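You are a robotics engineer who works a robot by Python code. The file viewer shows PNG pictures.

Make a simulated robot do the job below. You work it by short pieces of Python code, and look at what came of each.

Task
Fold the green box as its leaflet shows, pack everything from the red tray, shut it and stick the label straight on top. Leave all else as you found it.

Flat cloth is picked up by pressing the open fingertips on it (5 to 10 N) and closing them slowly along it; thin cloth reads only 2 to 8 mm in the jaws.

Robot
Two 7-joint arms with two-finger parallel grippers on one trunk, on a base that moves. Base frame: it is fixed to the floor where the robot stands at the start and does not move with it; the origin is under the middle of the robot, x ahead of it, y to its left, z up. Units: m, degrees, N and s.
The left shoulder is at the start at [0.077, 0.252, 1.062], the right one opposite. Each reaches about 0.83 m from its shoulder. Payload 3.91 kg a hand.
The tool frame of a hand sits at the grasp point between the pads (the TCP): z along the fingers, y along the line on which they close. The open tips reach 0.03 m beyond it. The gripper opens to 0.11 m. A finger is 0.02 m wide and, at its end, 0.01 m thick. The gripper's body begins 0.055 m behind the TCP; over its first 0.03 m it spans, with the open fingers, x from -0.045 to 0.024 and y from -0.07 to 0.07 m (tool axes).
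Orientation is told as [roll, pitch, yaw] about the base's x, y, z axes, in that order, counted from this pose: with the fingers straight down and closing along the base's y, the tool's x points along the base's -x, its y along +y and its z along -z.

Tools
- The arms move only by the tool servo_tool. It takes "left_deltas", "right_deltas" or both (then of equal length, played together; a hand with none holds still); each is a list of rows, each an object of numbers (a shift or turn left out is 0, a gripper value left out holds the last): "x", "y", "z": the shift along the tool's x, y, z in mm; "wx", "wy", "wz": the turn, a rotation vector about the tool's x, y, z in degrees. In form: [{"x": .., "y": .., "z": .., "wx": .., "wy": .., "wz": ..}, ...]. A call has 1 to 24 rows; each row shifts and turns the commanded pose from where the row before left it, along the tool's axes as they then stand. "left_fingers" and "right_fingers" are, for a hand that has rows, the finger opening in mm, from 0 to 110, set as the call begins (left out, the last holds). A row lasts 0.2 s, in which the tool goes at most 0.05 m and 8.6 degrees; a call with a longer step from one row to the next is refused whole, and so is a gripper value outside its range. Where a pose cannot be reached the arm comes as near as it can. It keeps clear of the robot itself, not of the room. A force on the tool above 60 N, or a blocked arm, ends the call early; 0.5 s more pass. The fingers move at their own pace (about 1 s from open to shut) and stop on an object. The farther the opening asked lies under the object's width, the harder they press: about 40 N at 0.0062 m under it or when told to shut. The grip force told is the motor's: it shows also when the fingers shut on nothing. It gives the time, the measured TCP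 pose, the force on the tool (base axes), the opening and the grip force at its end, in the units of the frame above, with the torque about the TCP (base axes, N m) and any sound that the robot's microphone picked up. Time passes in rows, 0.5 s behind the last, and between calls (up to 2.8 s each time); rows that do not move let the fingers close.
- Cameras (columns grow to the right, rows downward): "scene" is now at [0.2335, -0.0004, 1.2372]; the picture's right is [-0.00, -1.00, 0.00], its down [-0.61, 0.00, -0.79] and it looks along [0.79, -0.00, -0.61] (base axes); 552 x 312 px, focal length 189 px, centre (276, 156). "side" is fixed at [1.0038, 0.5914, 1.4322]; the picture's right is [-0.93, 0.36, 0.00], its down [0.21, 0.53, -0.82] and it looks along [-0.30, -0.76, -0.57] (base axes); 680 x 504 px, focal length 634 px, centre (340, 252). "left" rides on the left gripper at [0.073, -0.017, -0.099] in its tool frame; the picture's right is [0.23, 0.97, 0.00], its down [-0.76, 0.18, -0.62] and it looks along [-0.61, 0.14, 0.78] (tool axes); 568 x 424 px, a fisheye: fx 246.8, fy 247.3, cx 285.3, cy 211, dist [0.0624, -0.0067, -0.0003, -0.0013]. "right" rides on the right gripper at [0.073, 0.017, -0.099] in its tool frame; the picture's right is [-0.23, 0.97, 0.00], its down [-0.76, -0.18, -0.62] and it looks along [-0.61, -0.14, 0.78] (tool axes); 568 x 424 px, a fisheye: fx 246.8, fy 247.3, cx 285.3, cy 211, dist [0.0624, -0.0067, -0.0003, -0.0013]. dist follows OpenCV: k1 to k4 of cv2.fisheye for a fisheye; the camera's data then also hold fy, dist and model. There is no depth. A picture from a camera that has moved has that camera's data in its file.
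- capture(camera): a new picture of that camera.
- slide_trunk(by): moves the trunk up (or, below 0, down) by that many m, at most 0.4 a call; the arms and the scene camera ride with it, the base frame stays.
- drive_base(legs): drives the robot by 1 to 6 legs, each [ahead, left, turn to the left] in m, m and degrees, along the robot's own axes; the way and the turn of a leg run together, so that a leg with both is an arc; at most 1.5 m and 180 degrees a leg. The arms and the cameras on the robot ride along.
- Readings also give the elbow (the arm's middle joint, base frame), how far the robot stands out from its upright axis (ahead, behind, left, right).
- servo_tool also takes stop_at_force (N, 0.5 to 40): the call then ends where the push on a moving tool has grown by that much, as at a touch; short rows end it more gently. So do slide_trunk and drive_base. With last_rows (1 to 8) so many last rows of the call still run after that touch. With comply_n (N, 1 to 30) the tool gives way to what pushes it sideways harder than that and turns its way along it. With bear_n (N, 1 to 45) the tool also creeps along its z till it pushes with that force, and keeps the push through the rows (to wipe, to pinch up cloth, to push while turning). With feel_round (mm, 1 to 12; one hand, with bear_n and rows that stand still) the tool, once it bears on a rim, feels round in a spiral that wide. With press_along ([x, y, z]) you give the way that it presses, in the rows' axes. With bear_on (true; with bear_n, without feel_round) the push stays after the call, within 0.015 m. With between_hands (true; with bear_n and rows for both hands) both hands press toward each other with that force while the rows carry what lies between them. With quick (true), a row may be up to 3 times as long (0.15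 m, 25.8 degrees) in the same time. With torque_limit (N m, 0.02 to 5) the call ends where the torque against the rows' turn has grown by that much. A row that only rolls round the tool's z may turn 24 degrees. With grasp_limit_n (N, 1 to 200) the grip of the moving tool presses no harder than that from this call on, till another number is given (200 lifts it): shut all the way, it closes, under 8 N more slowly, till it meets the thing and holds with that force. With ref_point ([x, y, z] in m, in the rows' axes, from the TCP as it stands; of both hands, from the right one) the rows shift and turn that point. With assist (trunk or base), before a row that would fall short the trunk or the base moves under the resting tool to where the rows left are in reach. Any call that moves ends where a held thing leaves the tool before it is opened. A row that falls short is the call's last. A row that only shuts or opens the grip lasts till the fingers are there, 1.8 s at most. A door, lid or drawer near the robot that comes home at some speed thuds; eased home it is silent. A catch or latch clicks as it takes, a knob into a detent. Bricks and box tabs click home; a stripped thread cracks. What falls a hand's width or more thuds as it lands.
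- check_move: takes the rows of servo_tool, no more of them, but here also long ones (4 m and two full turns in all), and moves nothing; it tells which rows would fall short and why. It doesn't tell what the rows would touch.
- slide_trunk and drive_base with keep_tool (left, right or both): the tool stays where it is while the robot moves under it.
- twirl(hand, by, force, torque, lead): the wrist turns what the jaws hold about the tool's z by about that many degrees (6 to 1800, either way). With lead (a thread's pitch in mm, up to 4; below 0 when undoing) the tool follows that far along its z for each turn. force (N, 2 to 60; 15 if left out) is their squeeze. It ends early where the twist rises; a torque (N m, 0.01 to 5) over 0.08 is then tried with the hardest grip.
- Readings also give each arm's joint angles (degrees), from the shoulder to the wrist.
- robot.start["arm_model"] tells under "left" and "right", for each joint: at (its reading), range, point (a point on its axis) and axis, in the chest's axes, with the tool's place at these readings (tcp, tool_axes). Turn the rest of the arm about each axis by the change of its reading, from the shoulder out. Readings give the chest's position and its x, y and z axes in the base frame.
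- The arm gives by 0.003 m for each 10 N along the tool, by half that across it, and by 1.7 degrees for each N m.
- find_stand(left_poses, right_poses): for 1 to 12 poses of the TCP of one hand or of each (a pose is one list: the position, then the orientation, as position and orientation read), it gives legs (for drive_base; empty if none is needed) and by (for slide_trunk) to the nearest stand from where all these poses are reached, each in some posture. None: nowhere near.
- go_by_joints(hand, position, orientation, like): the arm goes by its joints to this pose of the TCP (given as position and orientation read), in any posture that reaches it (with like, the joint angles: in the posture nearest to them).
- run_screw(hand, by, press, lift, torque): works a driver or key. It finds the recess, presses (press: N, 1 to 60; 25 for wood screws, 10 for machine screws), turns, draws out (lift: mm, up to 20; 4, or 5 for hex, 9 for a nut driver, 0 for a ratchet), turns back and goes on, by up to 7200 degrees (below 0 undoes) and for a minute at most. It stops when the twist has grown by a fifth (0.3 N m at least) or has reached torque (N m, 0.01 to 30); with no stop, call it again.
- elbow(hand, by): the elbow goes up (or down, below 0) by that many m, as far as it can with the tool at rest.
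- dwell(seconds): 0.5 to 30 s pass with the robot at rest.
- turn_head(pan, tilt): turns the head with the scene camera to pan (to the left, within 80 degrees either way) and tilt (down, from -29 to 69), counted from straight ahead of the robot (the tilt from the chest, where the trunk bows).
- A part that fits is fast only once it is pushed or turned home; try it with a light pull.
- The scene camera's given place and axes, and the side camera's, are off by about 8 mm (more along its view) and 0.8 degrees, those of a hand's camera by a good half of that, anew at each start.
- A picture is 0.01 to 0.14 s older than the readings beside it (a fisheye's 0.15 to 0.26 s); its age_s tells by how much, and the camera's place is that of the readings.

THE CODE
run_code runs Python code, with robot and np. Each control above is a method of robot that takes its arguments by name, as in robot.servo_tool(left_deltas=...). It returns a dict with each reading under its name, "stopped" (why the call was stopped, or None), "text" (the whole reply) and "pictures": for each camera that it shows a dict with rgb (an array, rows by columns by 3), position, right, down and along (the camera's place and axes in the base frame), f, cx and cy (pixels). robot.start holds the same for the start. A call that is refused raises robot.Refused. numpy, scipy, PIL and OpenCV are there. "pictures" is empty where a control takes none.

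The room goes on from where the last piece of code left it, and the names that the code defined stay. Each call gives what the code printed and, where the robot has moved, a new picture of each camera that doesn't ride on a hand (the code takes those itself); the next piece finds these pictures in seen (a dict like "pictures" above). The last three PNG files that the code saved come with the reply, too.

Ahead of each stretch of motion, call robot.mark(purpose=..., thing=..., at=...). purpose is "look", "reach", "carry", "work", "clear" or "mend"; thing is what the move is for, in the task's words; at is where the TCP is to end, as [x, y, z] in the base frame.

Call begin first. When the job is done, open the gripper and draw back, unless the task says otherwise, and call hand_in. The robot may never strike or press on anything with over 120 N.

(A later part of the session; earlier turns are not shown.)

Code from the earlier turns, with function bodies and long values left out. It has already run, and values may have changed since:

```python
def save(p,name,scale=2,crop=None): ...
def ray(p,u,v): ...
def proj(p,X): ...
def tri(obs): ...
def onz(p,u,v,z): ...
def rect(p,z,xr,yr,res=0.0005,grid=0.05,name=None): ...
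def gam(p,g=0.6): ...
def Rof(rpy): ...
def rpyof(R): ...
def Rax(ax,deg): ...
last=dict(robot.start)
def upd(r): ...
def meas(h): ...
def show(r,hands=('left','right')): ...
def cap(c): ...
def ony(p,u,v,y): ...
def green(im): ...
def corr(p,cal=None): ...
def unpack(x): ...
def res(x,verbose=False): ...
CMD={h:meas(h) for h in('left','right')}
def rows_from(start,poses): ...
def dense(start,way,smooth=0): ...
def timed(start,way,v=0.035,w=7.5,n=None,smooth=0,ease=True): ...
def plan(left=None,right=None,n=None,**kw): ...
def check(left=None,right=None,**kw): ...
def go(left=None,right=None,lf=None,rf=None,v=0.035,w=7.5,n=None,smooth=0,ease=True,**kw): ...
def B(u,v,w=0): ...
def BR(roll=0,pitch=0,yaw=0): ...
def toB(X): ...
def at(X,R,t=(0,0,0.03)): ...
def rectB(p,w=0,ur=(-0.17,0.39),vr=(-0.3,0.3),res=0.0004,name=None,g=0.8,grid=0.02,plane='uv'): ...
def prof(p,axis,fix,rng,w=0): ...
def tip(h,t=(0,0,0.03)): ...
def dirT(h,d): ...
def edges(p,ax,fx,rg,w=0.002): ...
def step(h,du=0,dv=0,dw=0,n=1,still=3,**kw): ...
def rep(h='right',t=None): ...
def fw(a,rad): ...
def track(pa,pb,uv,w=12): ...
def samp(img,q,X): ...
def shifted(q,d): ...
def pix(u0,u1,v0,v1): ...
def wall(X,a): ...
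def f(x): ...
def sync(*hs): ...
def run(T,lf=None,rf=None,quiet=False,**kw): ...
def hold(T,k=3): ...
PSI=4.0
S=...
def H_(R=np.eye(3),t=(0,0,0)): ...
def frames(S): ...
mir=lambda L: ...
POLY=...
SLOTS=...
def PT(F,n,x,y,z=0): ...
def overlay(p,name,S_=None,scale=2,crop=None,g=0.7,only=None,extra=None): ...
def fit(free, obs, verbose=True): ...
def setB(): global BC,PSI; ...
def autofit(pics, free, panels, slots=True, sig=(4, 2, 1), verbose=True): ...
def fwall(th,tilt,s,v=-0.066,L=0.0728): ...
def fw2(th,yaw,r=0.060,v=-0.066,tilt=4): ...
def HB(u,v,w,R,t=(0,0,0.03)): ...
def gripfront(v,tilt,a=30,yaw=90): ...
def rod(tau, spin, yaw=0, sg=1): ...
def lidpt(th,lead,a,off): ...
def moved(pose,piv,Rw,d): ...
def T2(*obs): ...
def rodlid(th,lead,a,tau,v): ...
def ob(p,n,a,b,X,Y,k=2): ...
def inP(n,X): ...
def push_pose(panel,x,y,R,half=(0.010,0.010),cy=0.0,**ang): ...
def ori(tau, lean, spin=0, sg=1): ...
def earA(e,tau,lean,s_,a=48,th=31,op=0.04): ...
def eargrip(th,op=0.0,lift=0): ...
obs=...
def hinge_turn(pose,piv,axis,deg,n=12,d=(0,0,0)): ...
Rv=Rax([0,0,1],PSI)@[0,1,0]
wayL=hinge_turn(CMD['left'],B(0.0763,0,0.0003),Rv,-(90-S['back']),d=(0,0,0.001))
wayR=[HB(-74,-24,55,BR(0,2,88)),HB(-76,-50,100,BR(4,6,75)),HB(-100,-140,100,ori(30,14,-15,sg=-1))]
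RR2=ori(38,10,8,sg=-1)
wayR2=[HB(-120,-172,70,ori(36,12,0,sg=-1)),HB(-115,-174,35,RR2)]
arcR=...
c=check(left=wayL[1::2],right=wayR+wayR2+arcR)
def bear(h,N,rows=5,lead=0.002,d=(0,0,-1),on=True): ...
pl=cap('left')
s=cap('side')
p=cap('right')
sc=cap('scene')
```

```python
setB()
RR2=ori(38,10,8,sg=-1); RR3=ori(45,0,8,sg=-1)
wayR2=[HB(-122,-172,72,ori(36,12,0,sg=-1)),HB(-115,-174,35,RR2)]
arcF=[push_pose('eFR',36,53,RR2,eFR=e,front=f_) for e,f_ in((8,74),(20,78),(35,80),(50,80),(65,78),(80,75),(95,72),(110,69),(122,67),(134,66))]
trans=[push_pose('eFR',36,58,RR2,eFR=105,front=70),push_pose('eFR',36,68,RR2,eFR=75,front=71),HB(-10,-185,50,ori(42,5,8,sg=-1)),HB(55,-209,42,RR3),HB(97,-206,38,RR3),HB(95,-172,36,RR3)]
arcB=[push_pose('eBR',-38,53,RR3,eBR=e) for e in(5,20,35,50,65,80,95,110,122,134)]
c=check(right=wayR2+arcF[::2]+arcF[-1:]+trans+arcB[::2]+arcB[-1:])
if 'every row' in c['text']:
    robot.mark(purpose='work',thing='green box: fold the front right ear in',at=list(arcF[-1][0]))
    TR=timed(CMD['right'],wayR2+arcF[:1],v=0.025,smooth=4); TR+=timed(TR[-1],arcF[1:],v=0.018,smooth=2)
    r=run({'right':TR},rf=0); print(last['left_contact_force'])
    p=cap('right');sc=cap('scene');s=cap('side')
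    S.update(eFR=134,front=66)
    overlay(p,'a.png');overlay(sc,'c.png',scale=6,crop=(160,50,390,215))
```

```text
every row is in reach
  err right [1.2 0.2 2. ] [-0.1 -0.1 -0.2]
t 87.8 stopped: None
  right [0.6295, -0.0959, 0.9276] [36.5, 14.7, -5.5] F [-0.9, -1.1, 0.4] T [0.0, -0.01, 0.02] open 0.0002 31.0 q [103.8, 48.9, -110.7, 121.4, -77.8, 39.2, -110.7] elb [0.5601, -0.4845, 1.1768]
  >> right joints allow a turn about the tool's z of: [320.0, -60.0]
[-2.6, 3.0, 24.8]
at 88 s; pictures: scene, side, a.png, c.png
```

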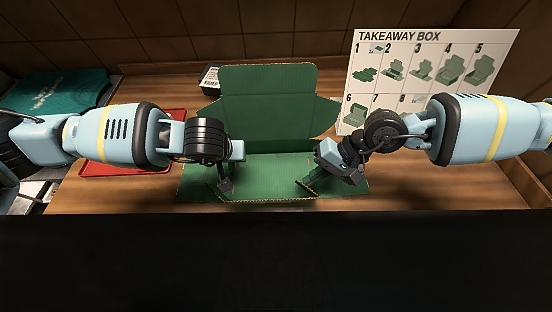

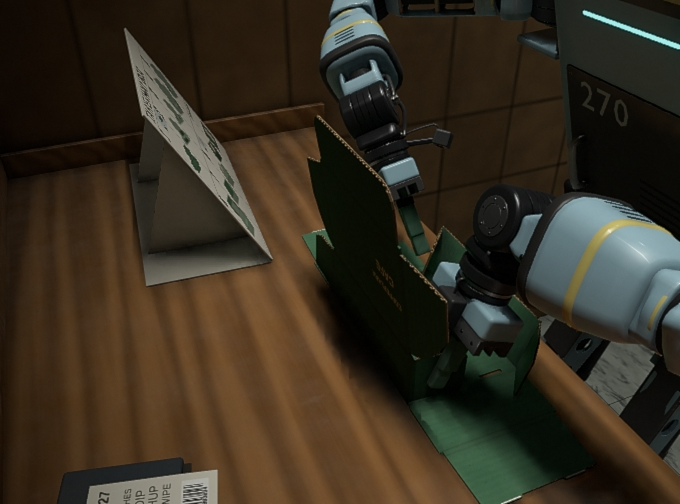

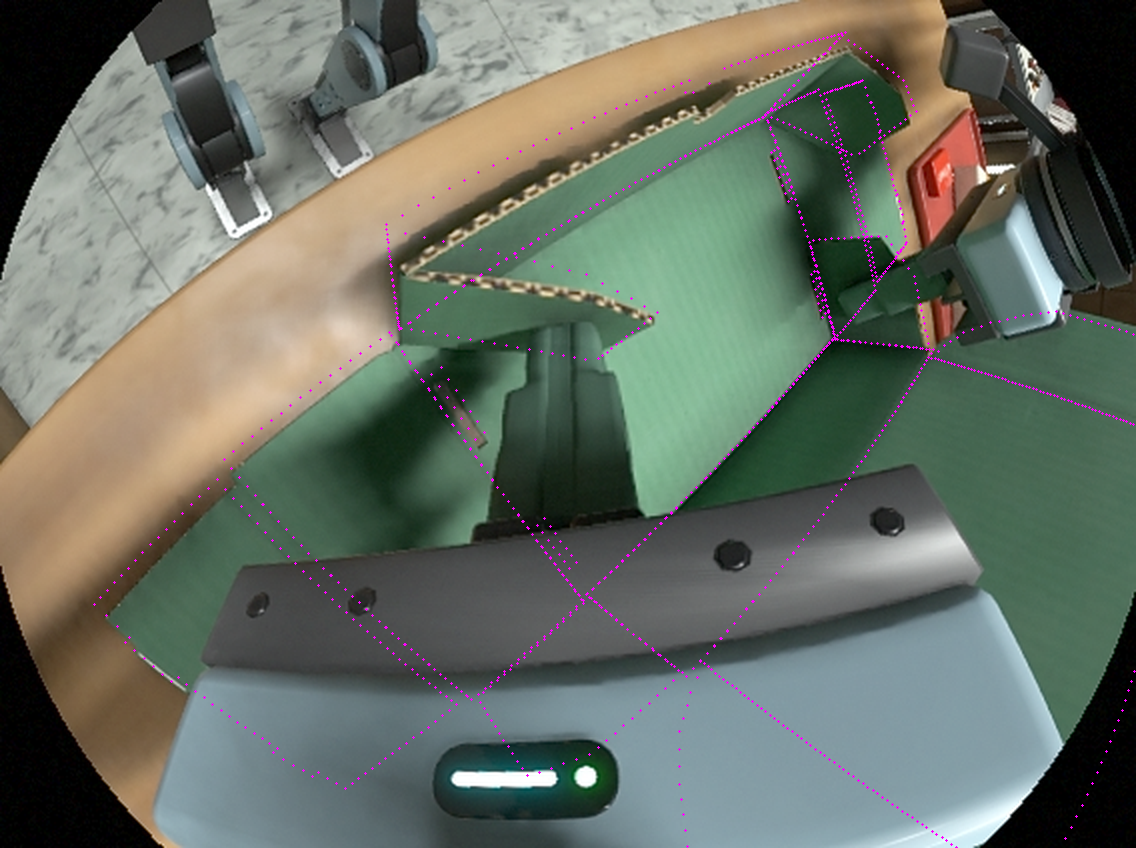

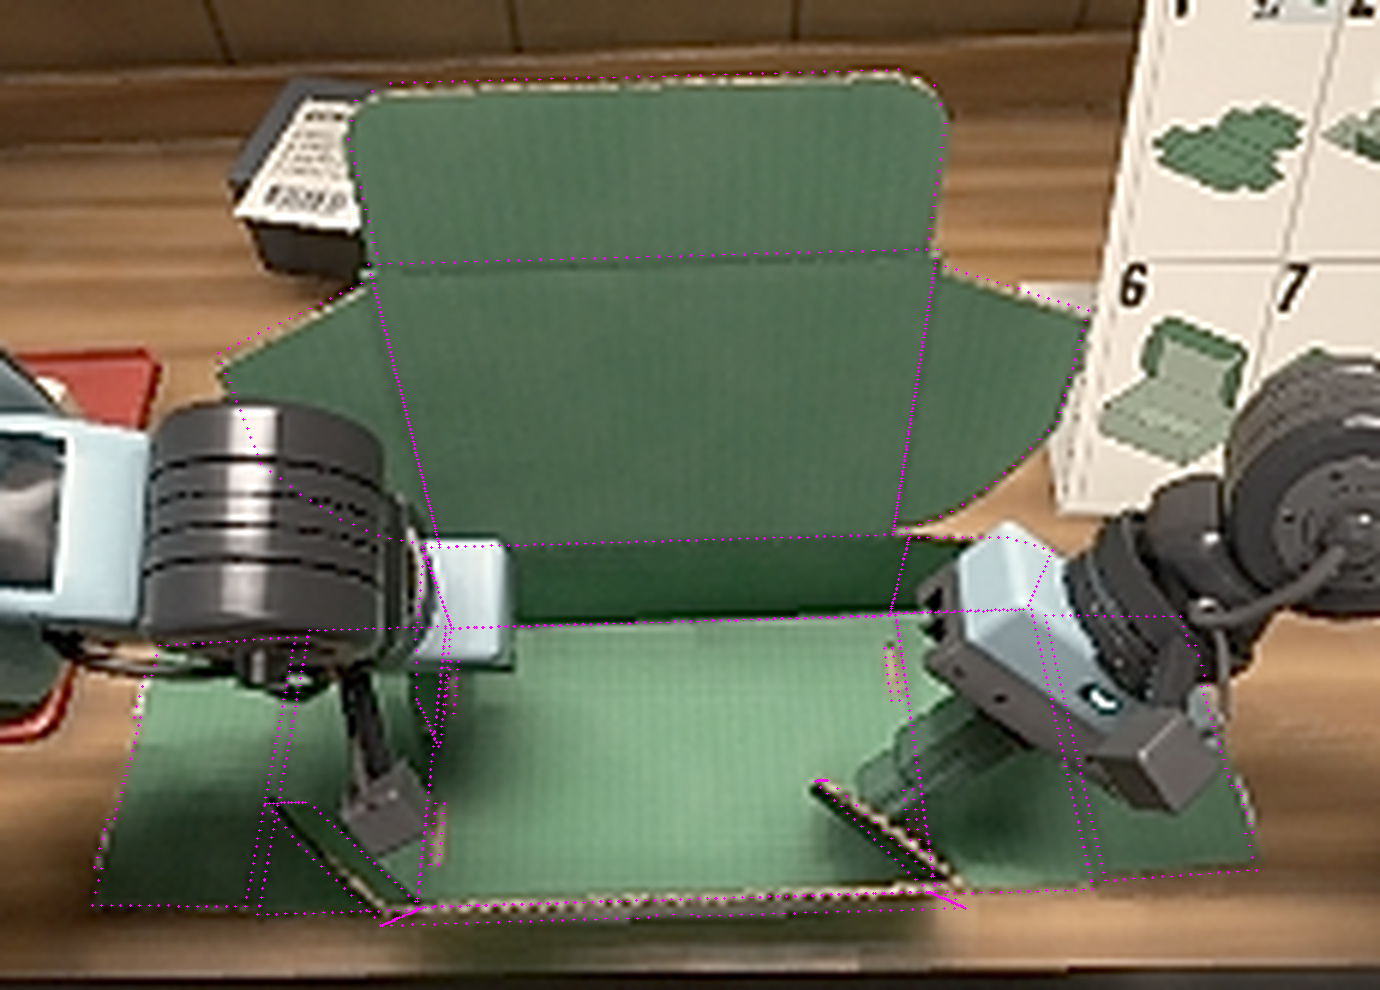

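```python
robot.mark(purpose='work',thing='green box: fold the back right ear in',at=list(arcB[-1][0]))
TR=timed(CMD['right'],trans+arcB[:1],v=0.035,smooth=4); TR+=timed(TR[-1],arcB[1:],v=0.018,smooth=2)
r=run({'right':TR}); print(last['left_contact_force'])
p=cap('right');sc=cap('scene');s=cap('side')
S.update(eFR=70,front=71,eBR=134)
autofit([s,p,sc],['x','y','psi'],['inL','inR'],sig=(3,2,1))
overlay(p,'a.png');overlay(sc,'c.png',scale=6,crop=(160,50,390,215))
```

```text
err right [-0.9  0.3  0.8] [ 0.1  0.  -0.1]
t 91.5 stopped: None
  right [0.7021, -0.0995, 0.9112] [44.8, 5.7, -4.6] F [-0.2, -0.8, 0.1] T [0.01, 0.0, 0.04] open 0.0002 31.3 q [99.5, 47.9, -107.9, 109.4, -68.9, 32.4, -132.1] elb [0.5621, -0.4808, 1.1594]
  >> right joints allow a turn about the tool's z of: [360.0, -40.0]
[-2.3, 2.2, 24.1]
{'x': 0.6703, 'y': 0.0104, 'psi': 0.5081} 122.1
at 92 s; pictures: scene, side, a.png, c.png
```

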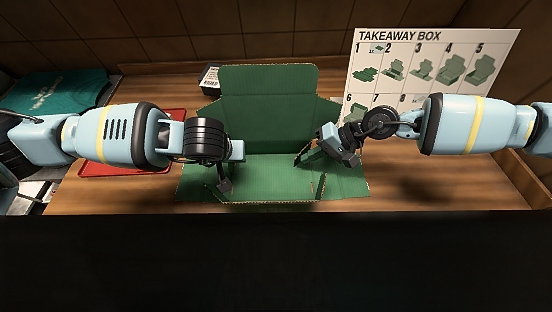

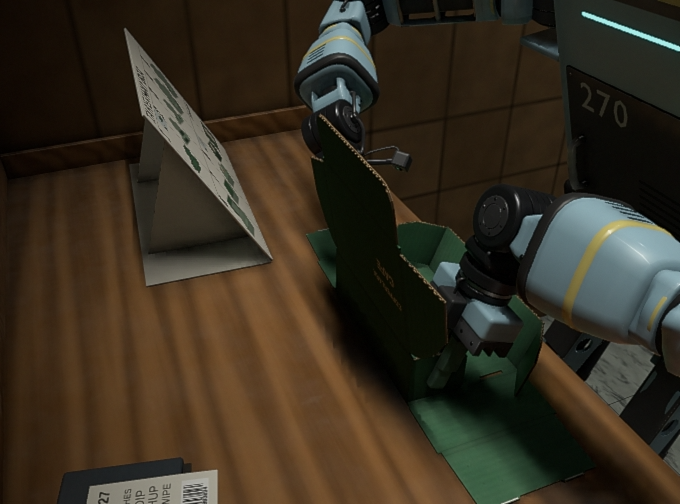

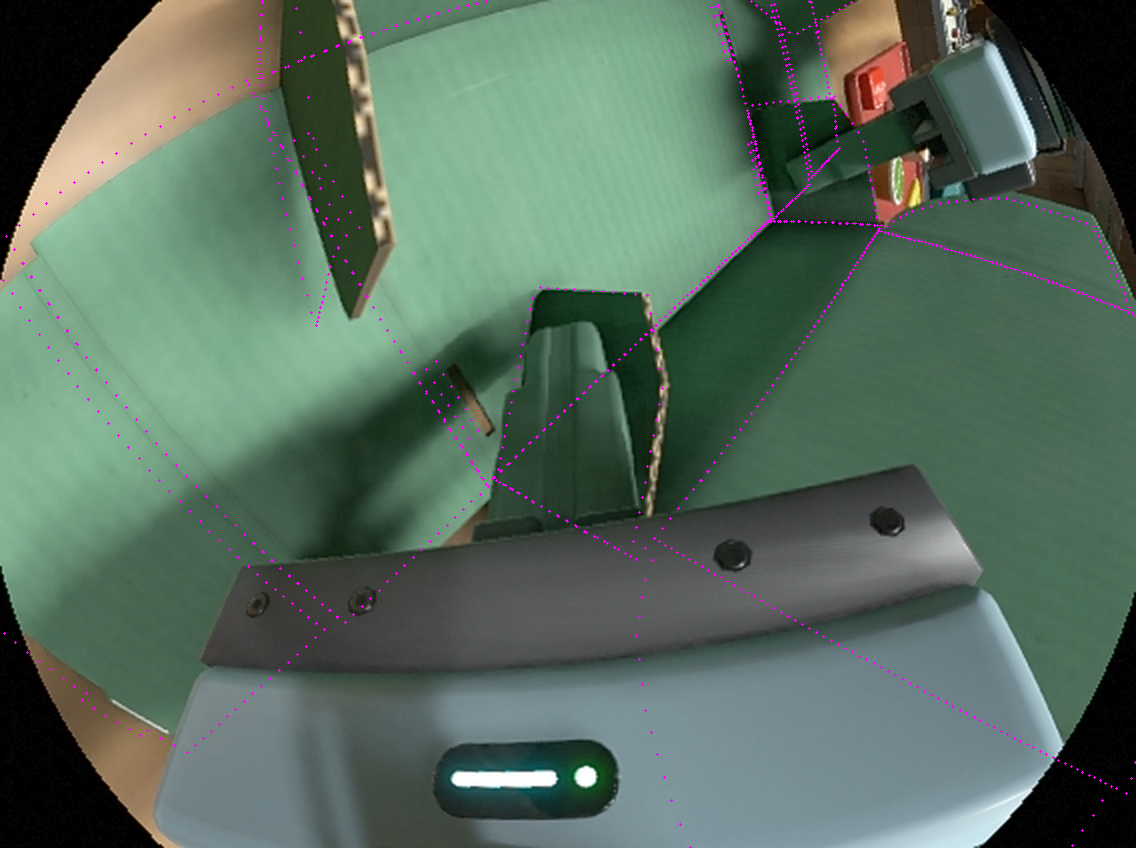

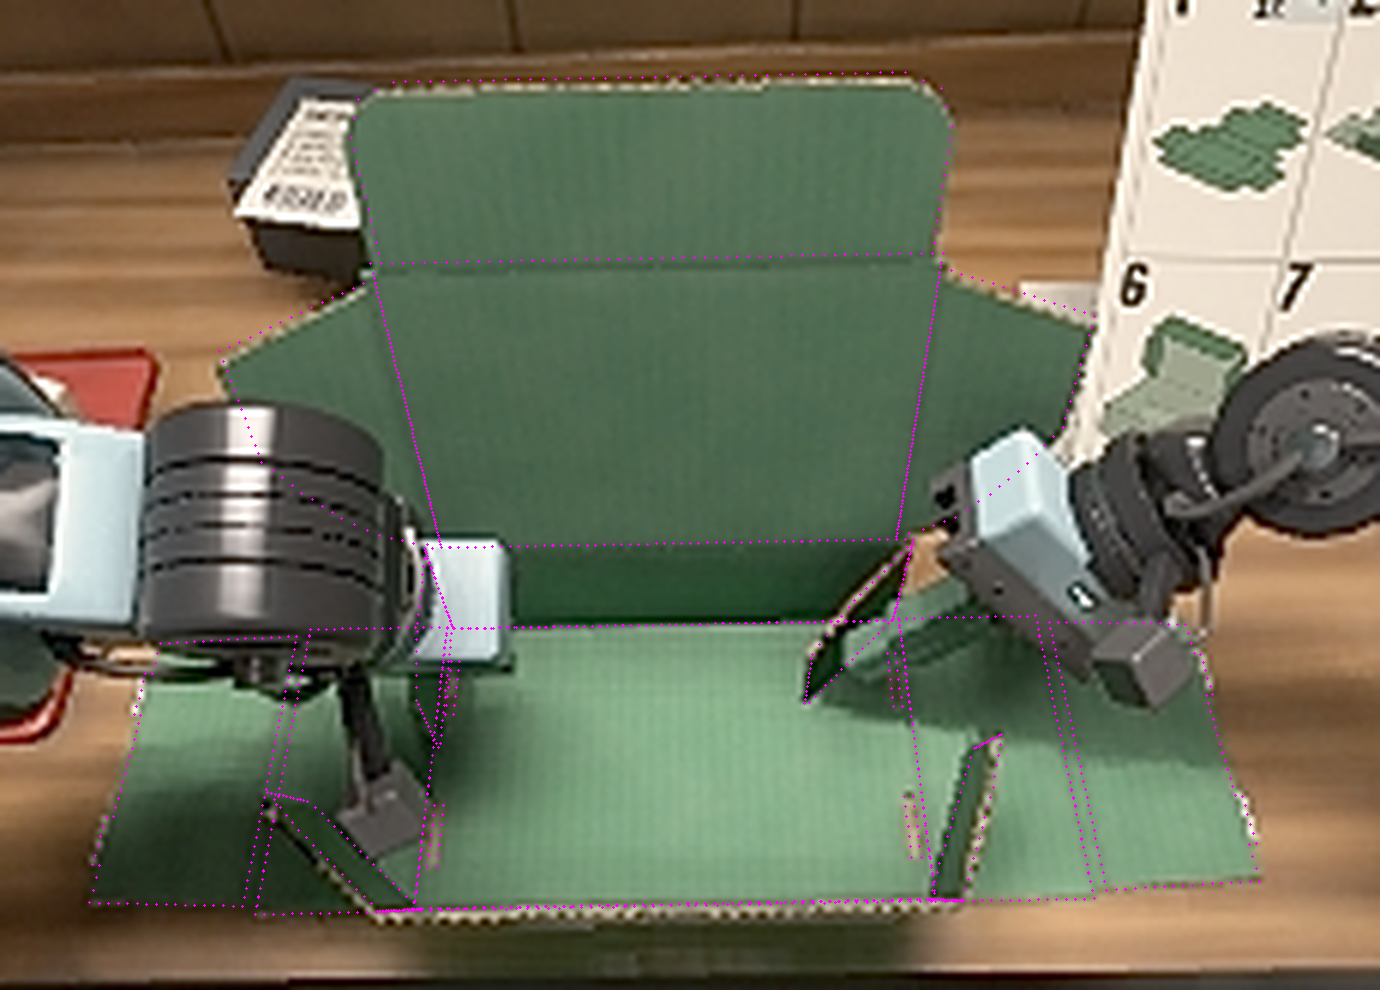

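```python
S.update(y=0.0115,eBR=67,eFR=70,front=68); setB()
RS=ori(42,0,3,sg=-1)
wayR=[push_pose('eBR',-38,54,RR3,eBR=e) for e in(110,85,60)]+[HB(25,-200,52,RS),HB(5,-280,45,RS),HB(0,-298,14,RS)]
Ru=Rax([0,0,1],PSI)@[1,0,0]; Lflat=CMD['left']; pivL=B(0,0.1203,0)
Lup=moved(Lflat,pivL,Rax(Ru,-6.5),np.array([0,0,0.002]))
c=check(left=[Lflat]*5+[Lup],right=wayR)
if 'every row' in c['text']:
    robot.mark(purpose='reach',thing='green box: under the right side wall',at=list(wayR[-1][0]))
    TR=timed(CMD['right'],wayR,v=0.035,smooth=5); TL=timed(Lflat,[Lup],w=2.2)
    k=len(TR)-1
    r=run({'left':[Lflat]*k+TL,'right':TR+[TR[-1]]*(len(TL)-1)})
    p=cap('right');sc=cap('scene');s=cap('side')
    overlay(p,'a.png');overlay(sc,'c.png',scale=6,crop=(160,50,390,215))
```

```text
every row is in reach
  err left [-0.9 -0.6  3.2] [ 0.2 -0.   0.2]
  err right [ 0.5 -0.5 -0.9] [ 0.1 -0.1 -0.3]
t 93.8 stopped: None
  left [0.7059, 0.1335, 0.9036] [-6.9, -21.8, 2.2] F [0.2, 3.7, 21.6] T [0.26, 0.61, -0.06] open 0.0019 40.5 q [91.5, 42.1, -96.0, 124.1, -132.1, 75.2, -91.0] elb [0.5756, 0.4538, 1.1263]
  right [0.6736, -0.3071, 0.8864] [42.1, 1.9, -2.0] F [-0.5, 0.2, -1.0] T [0.01, -0.03, -0.01] open 0.0002 30.9 q [94.4, 74.3, -105.3, 105.3, -54.0, 48.0, -171.4] elb [0.4327, -0.5668, 1.1703]
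  >> left joints allow a turn about the tool's z of: [110.0, -310.0]
  >> right joints allow a turn about the tool's z of: [360.0, 0.0]
at 94 s; pictures: scene, side, a.png, c.png
```

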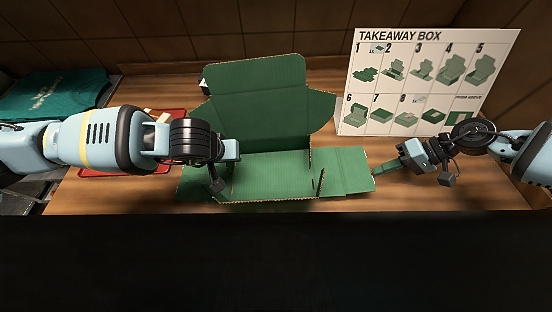

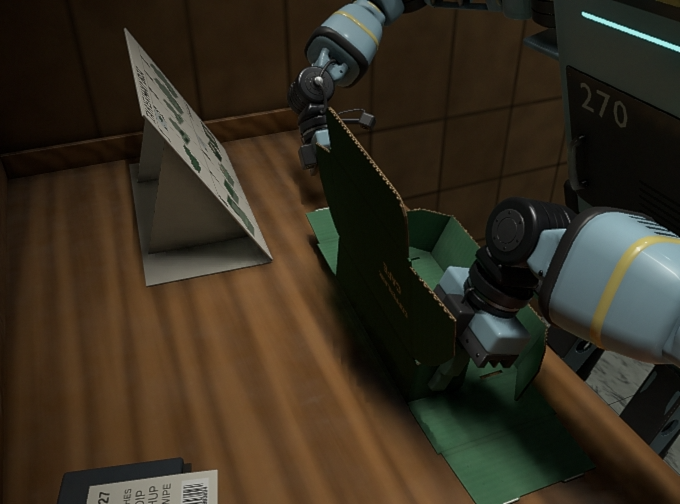

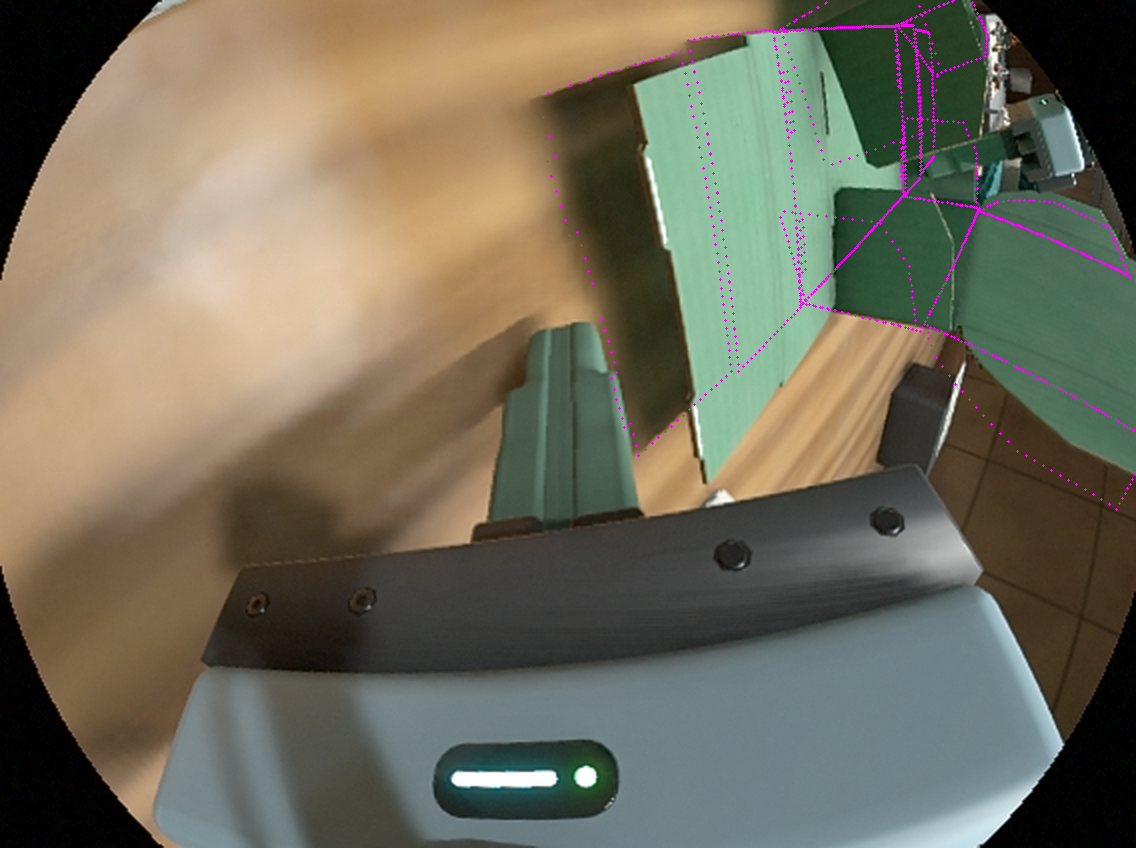

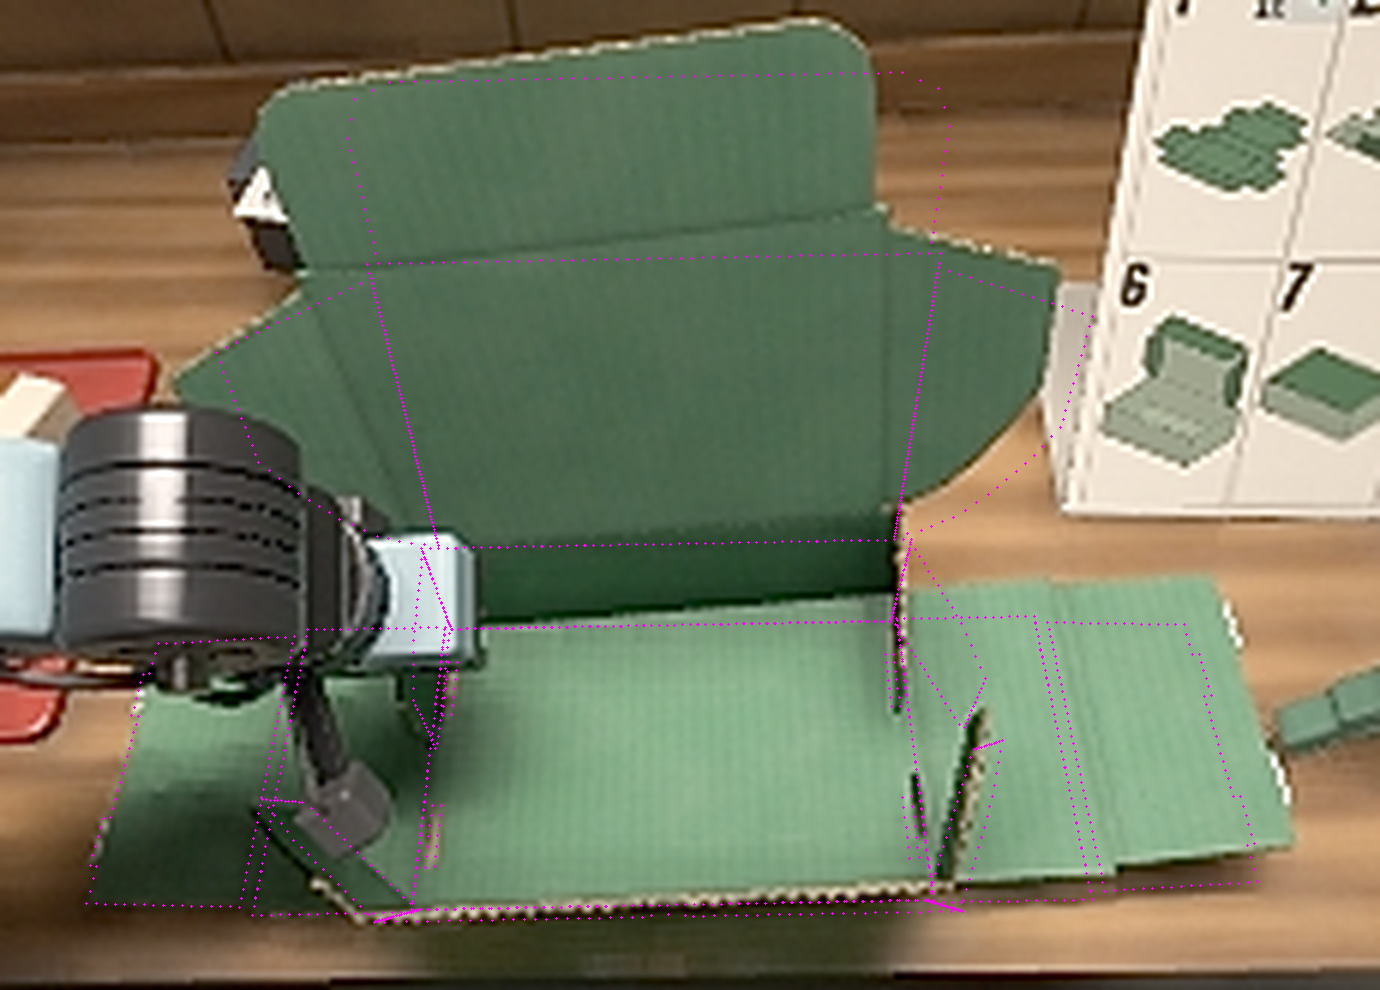

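```python
print(S)
print(CMD)
print(Lflat)
s=cap('side'); sc=cap('scene'); p=cap('right'); pl=cap('left')
save(s,'a.png',2); save(sc,'b.png',2); save(p,'c.png',2)
```

```text
{'x': np.float64(0.6702750747873162), 'y': 0.0115, 'psi': np.float64(0.5080678987238268), 'z': 0.8512, 'roll': 0, 'pitch': 0, 'front': 68, 'back': 90, 'lid': -10, 'tuck': 0, 'flapL': np.float64(12.989285036884905), 'flapR': np.float64(0.9215148292918919), 'eFL': 43, 'eFR': 70, 'eBL': np.float64(90.62997157382509), 'eBR': 67, 'outL': 0, 'outR': 0, 'topL': 0, 'topR': 0, 'inL': 0, 'inR': 0}
{'left': (array([0.7068, 0.1341, 0.9004]), array([[-0.9281,  0.0094,  0.3723],
       [-0.034 ,  0.9933, -0.11  ],
       [-0.3708, -0.1148, -0.9216]])), 'right': (array([ 0.6731, -0.3066,  0.8873]), array([[-0.9989,  0.0458, -0.0059],
       [ 0.03  ,  0.7426,  0.6691],
       [ 0.035 ,  0.6682, -0.7431]]))}
(array([0.7069, 0.1287, 0.8983]), array([[-0.9285,  0.0094,  0.3713],
       [ 0.0081,  1.    , -0.005 ],
       [-0.3714, -0.0016, -0.9285]]))
at 94 s; pictures: a.png, b.png, c.png
```

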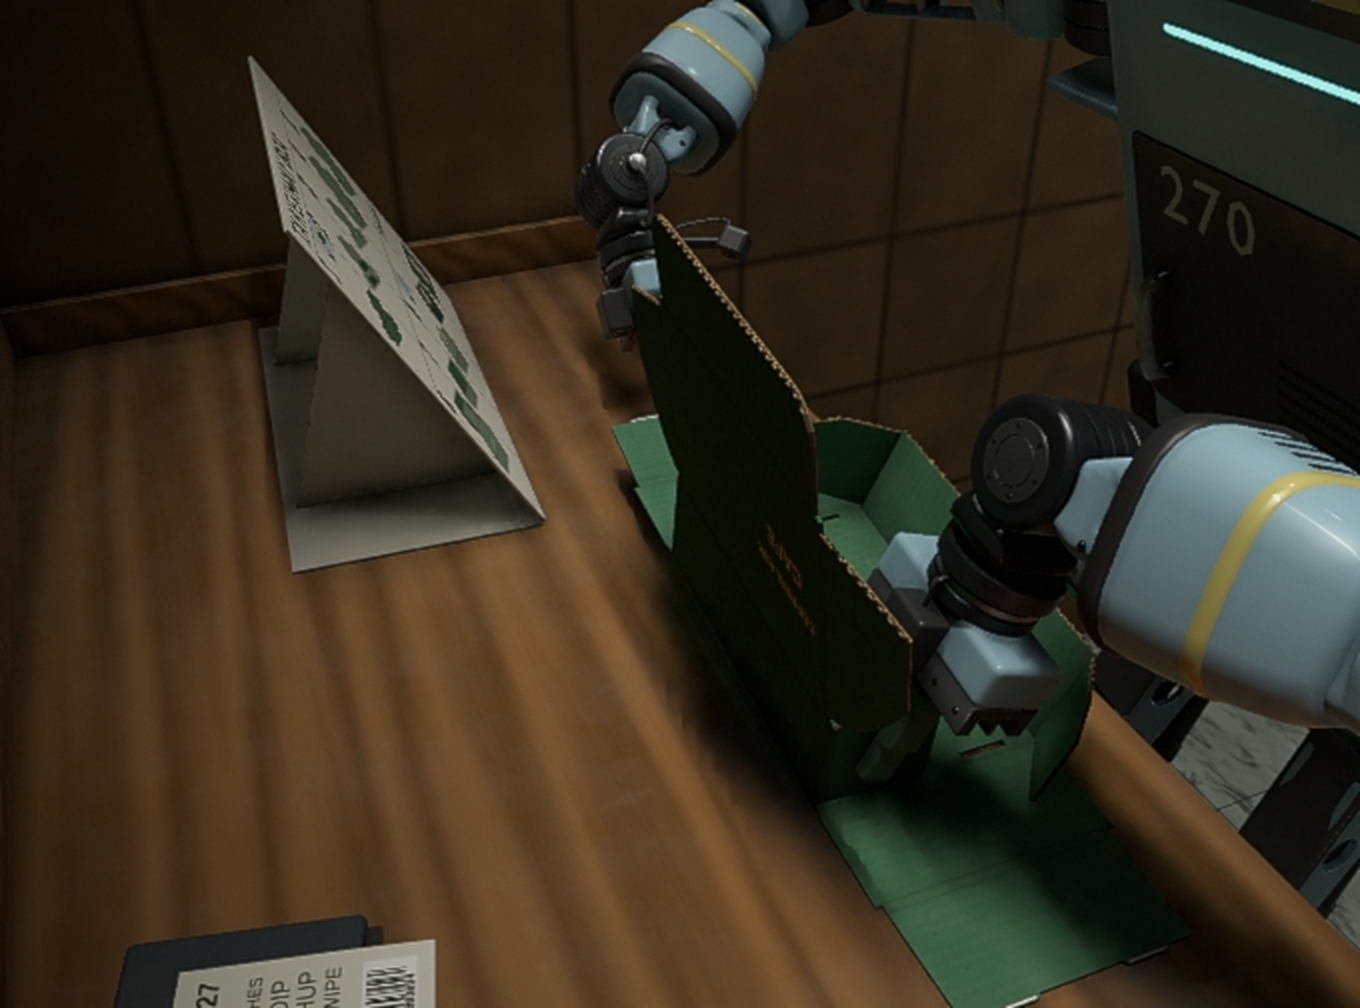

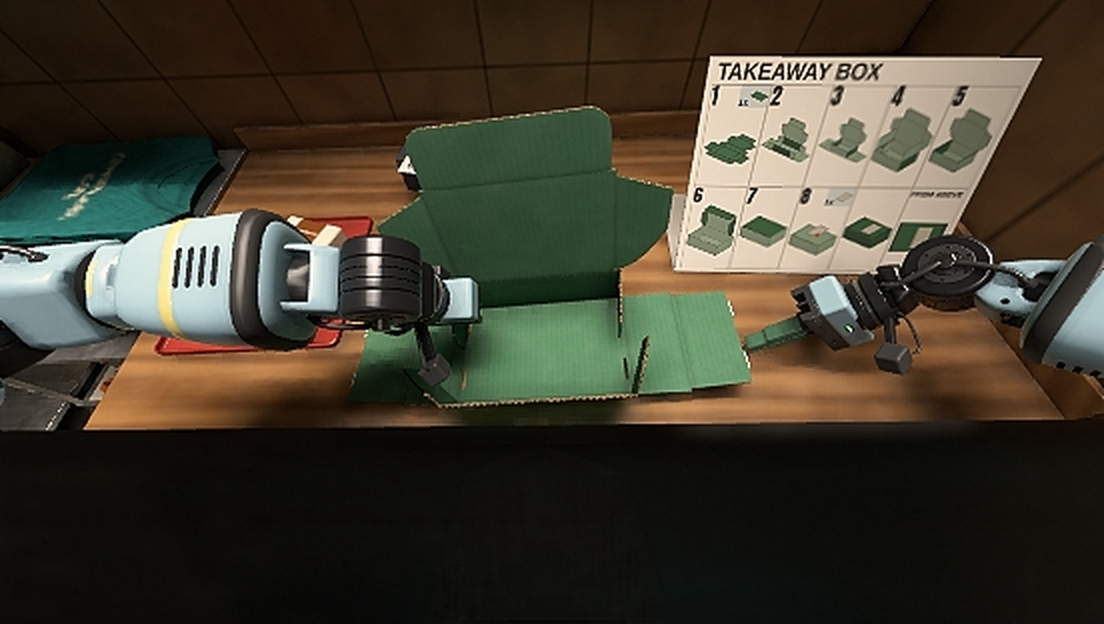

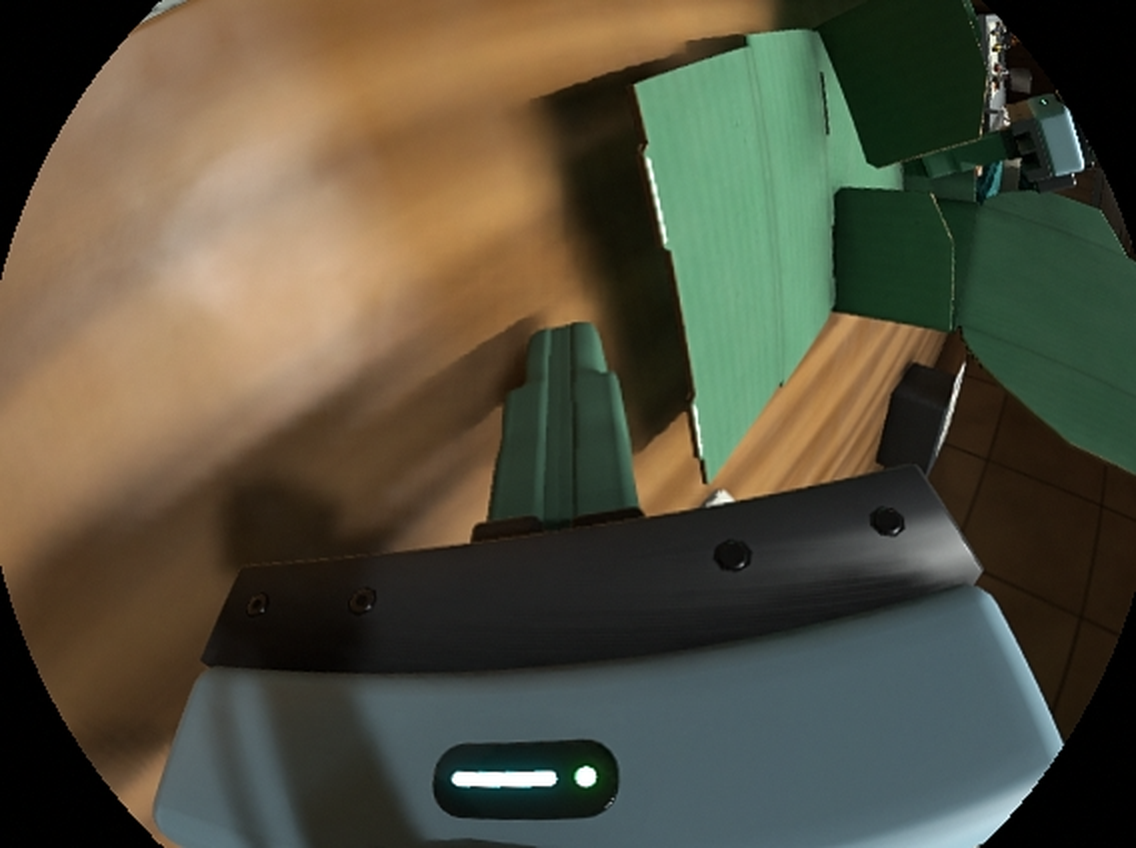

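```python
print(POLY); print(SLOTS)
print(last['text'])
save(pl,'a.png',2)
```

```text
{'base': [(-76.3, -120.3), (76.3, -120.3), (76.3, 120.3), (-76.3, 120.3)], 'front': [(-117, 0), (-117, 72.3), (-10, 72.3), (-7, 65), (0, 62.3), (7, 65), (10, 72.3), (117, 72.3), (117, 0)], 'back': [(-117, 0), (-117, 72.4), (117, 72.4), (117, 0)], 'lid': [(-108.7, 0), (-108.7, 149), (108.7, 149), (108.7, 0)], 'tuck': [(-104.6, 0), (-104.6, 48), (-99, 61), (-86, 66.5), (86, 66.5), (99, 61), (104.6, 48), (104.6, 0)], 'flapR': [(-2, 0), (-6, 12), (-14, 26), (-28, 40), (-46, 53), (-66, 64.3), (-121, 64.3), (-143, 0)], 'flapL': [(2, 0), (6, 12), (14, 26), (28, 40), (46, 53), (66, 64.3), (121, 64.3), (143, 0)], 'eBR': [(-2.5, 0), (-2.5, 69), (-6, 73), (-55, 73), (-67, 48), (-70, 0)], 'eBL': [(2.5, 0), (2.5, 69), (6, 73), (55, 73), (67, 48), (70, 0)], 'eFL': [(-2.5, 0), (-2.5, 69), (-6, 73), (-55, 73), (-67, 48), (-70, 0)], 'eFR': [(2.5, 0), (2.5, 69), (6, 73), (55, 73), (67, 48), (70, 0)], 'outL': [(-77.5, 0), (-77.5, 73), (77.5, 73), (77.5, 0)], 'topL': [(-73.5, 0), (-73.5, 6.6), (73.5, 6.6), (73.5, 0)], 'inL': [(-73.5, 0), (-70.5, 71.6), (-52.5, 71.6), (-52, 75), (-28, 75), (-27.5, 71.6), (27.5, 71.6), (28, 75), (52, 75), (52.5, 71.6), (70.5, 71.6), (73.5, 0)], 'outR': [(-77.5, 0), (-77.5, 73), (77.5, 73), (77.5, 0)], 'topR': [(-73.5, 0), (-73.5, 6.6), (73.5, 6.6), (73.5, 0)], 'inR': [(-73.5, 0), (-70.5, 71.6), (-52.5, 71.6), (-52, 75), (-28, 75), (-27.5, 71.6), (27.5, 71.6), (28, 75), (52, 75), (52.5, 71.6), (70.5, 71.6), (73.5, 0)]}
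[[(24.799999999999997, 111.8), (55.8, 111.8), (55.8, 116.2), (24.799999999999997, 116.2)], [(24.799999999999997, -116.2), (55.8, -116.2), (55.8, -111.8), (24.799999999999997, -111.8)], [(-55.8, 111.8), (-24.799999999999997, 111.8), (-24.799999999999997, 116.2), (-55.8, 116.2)], [(-55.8, -116.2), (-24.799999999999997, -116.2), (-24.799999999999997, -111.8), (-55.8, -111.8)]]
time: 93.8
left_position: [0.7059, 0.1335, 0.9036]
left_orientation: [-6.9, -21.8, 2.2]
left_contact_force: [0.2, 3.7, 21.6]
left_ft_torque: [0.26, 0.61, -0.06]
left_opening: 0.0019
left_finger_force: 40.5
left_joint angles: [91.5, 42.1, -96.0, 124.1, -132.1, 75.2, -91.0]
left_elbow: [0.5756, 0.4538, 1.1263]
right_position: [0.6736, -0.3071, 0.8864]
right_orientation: [42.1, 1.9, -2.0]
right_contact_force: [-0.5, 0.2, -1.0]
right_ft_torque: [0.01, -0.03, -0.01]
right_opening: 0.0002
right_finger_force: 30.9
right_joint angles: [94.4, 74.3, -105.3, 105.3, -54.0, 48.0, -171.4]
right_elbow: [0.4327, -0.5668, 1.1703]
left joints allow a turn about the tool's z of: [110.0, -310.0]
right joints allow a turn about the tool's z of: [360.0, 0.0]
trunk travel left (down, up): [-0.464, 0.051]
robot x, y, heading: [0.2789, -0.0012, -0.2]
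stands out: [0.446, 0.28, 0.519, 0.633]
chest position: [0.3006, -0.0002, 1.2141]
chest axes: [[0.9489, 0.0, -0.3156], [0.0, 1.0, -0.0001], [0.3156, 0.0001, 0.9489]]
head pan, tilt: [0.0, 57.9]
at 94 s; pictures: a.png
```

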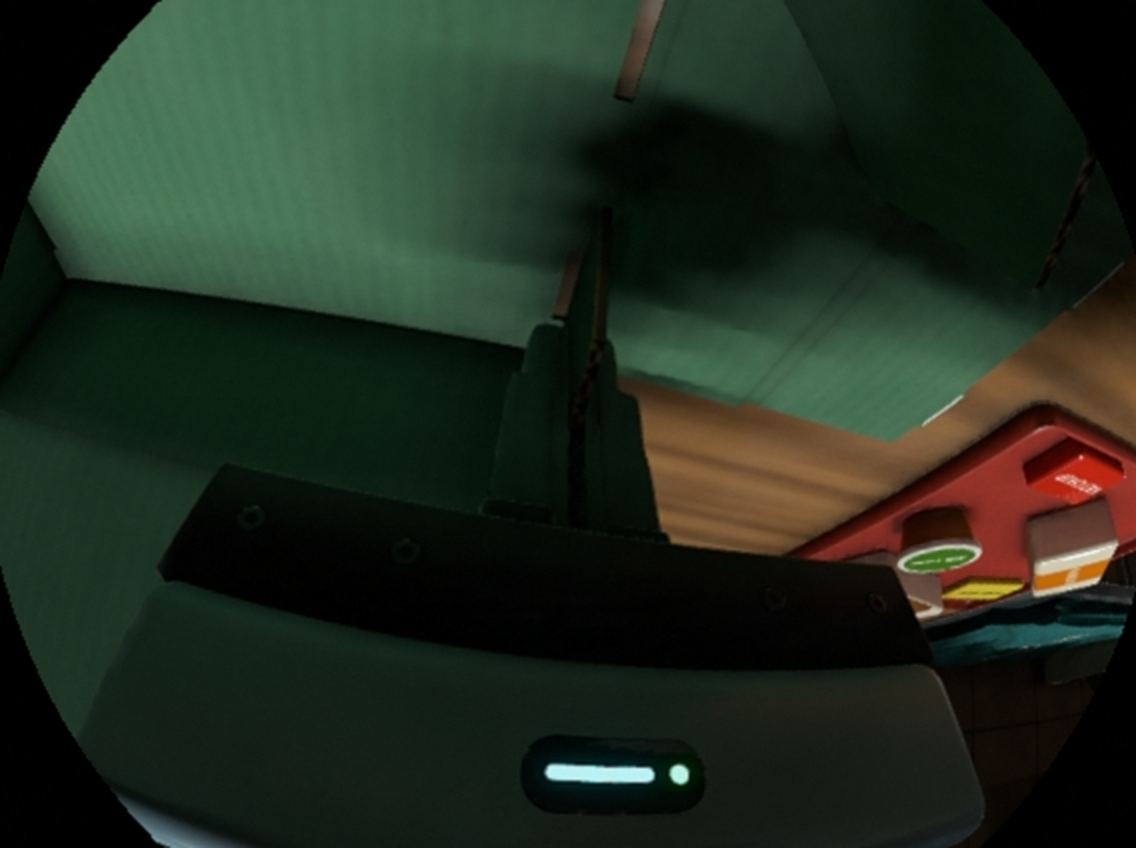

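```python
def e2(a): return np.array([np.cos(np.radians(a)),np.sin(np.radians(a))])
def chain(g,f,r): return 73*e2(g)+6.6*e2(g+f/2)+r*e2(g+f)+1.2*e2(g+f-90)
def SW(sw,R,t,sg=-1,u=0): return HB(u,sg*(120.3+sw[0]),sw[1],R,t)
way=[HB(0,-266,15,RS),HB(0,-262,22,RS),HB(0,-257,42,ori(40,0,3,-1))]
TR=timed(CMD['right'],way,v=0.014,smooth=3)
n=len(TR); k=3
TL=[CMD['left']]*k+timed(CMD['left'],[Lflat],n=n-k)
print(n,len(TL))
r=check(left=TL,right=TR)
OP=0.050; tB=(0,-(-1)*(OP/2+0.010),0.03)
w2=[SW(chain(g,f,rr),ori(t,0,3,-1),tB) for g,f,rr,t in[(40,10,52,38),(55,10,48,36),(68,10,42,35),(88,14,36,35),(90,45,36,35),(90,90,36,35)]]
r=check(right=way+w2)
```

```text
6 6
every row is in reach
every row is in reach
at 94 s; pictures: scene, side
```

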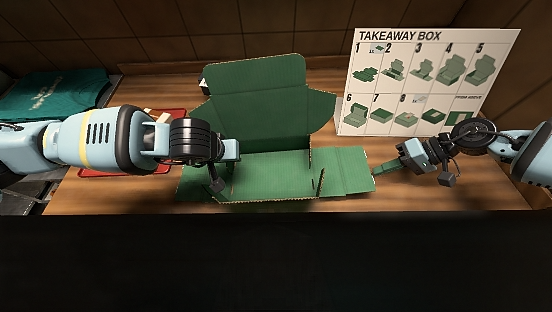

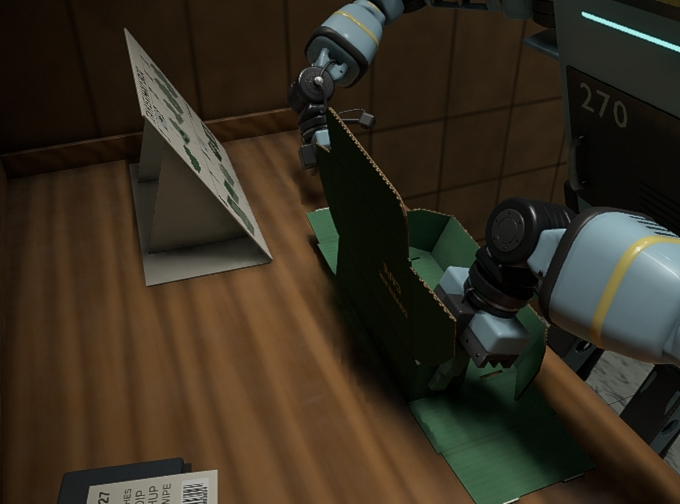

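```python
TR=timed(CMD['right'],way,v=0.011,smooth=3); n=len(TR); k=3
TL=[CMD['left']]*k+timed(CMD['left'],[Lflat],n=n-k)
robot.mark(purpose='work',thing='green box: right side wall',at=[float(a) for a in TR[-1][0]])
r=run({'left':TL,'right':TR})
print(tip('right'),tip('left'))
s=cap('side'); sc=cap('scene'); p=cap('right')
S['outR']=24; S['topR']=S['inR']=2; S['eBR']=85
overlay(s,'a.png',scale=2); overlay(sc,'b.png',scale=4,crop=(160,40,460,230)); overlay(p,'c.png',scale=2)
```

```text
err left [-1.4  0.1  6.6] [-0.6 -0.1  0.2]
  err right [-0.3 -0.5  0.1] [ 0.   0.3 -0.3]
t 96.0 stopped: None
  left [0.7055, 0.1288, 0.9049] [-0.7, -21.9, -0.1] F [-0.1, 3.8, 24.8] T [-0.08, 0.14, 0.0] open 0.0019 40.0 q [92.8, 37.9, -97.1, 122.6, -131.6, 81.4, -90.4] elb [0.5874, 0.4338, 1.1269]
  right [0.6724, -0.2653, 0.9161] [40.0, 2.2, -2.1] F [-0.3, -0.1, -2.1] T [-0.03, 0.0, 0.05] open 0.0002 31.0 q [98.4, 72.2, -104.6, 112.4, -62.3, 47.1, -156.6] elb [0.4493, -0.5617, 1.1752]
  >> left joints allow a turn about the tool's z of: [110.0, -300.0]
  >> right joints allow a turn about the tool's z of: [340.0, -10.0]
[  -0.3 -257.5   42.1] [ 47.4 116.5  26.1]
at 96 s; pictures: scene, side, a.png, b.png, c.png
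```

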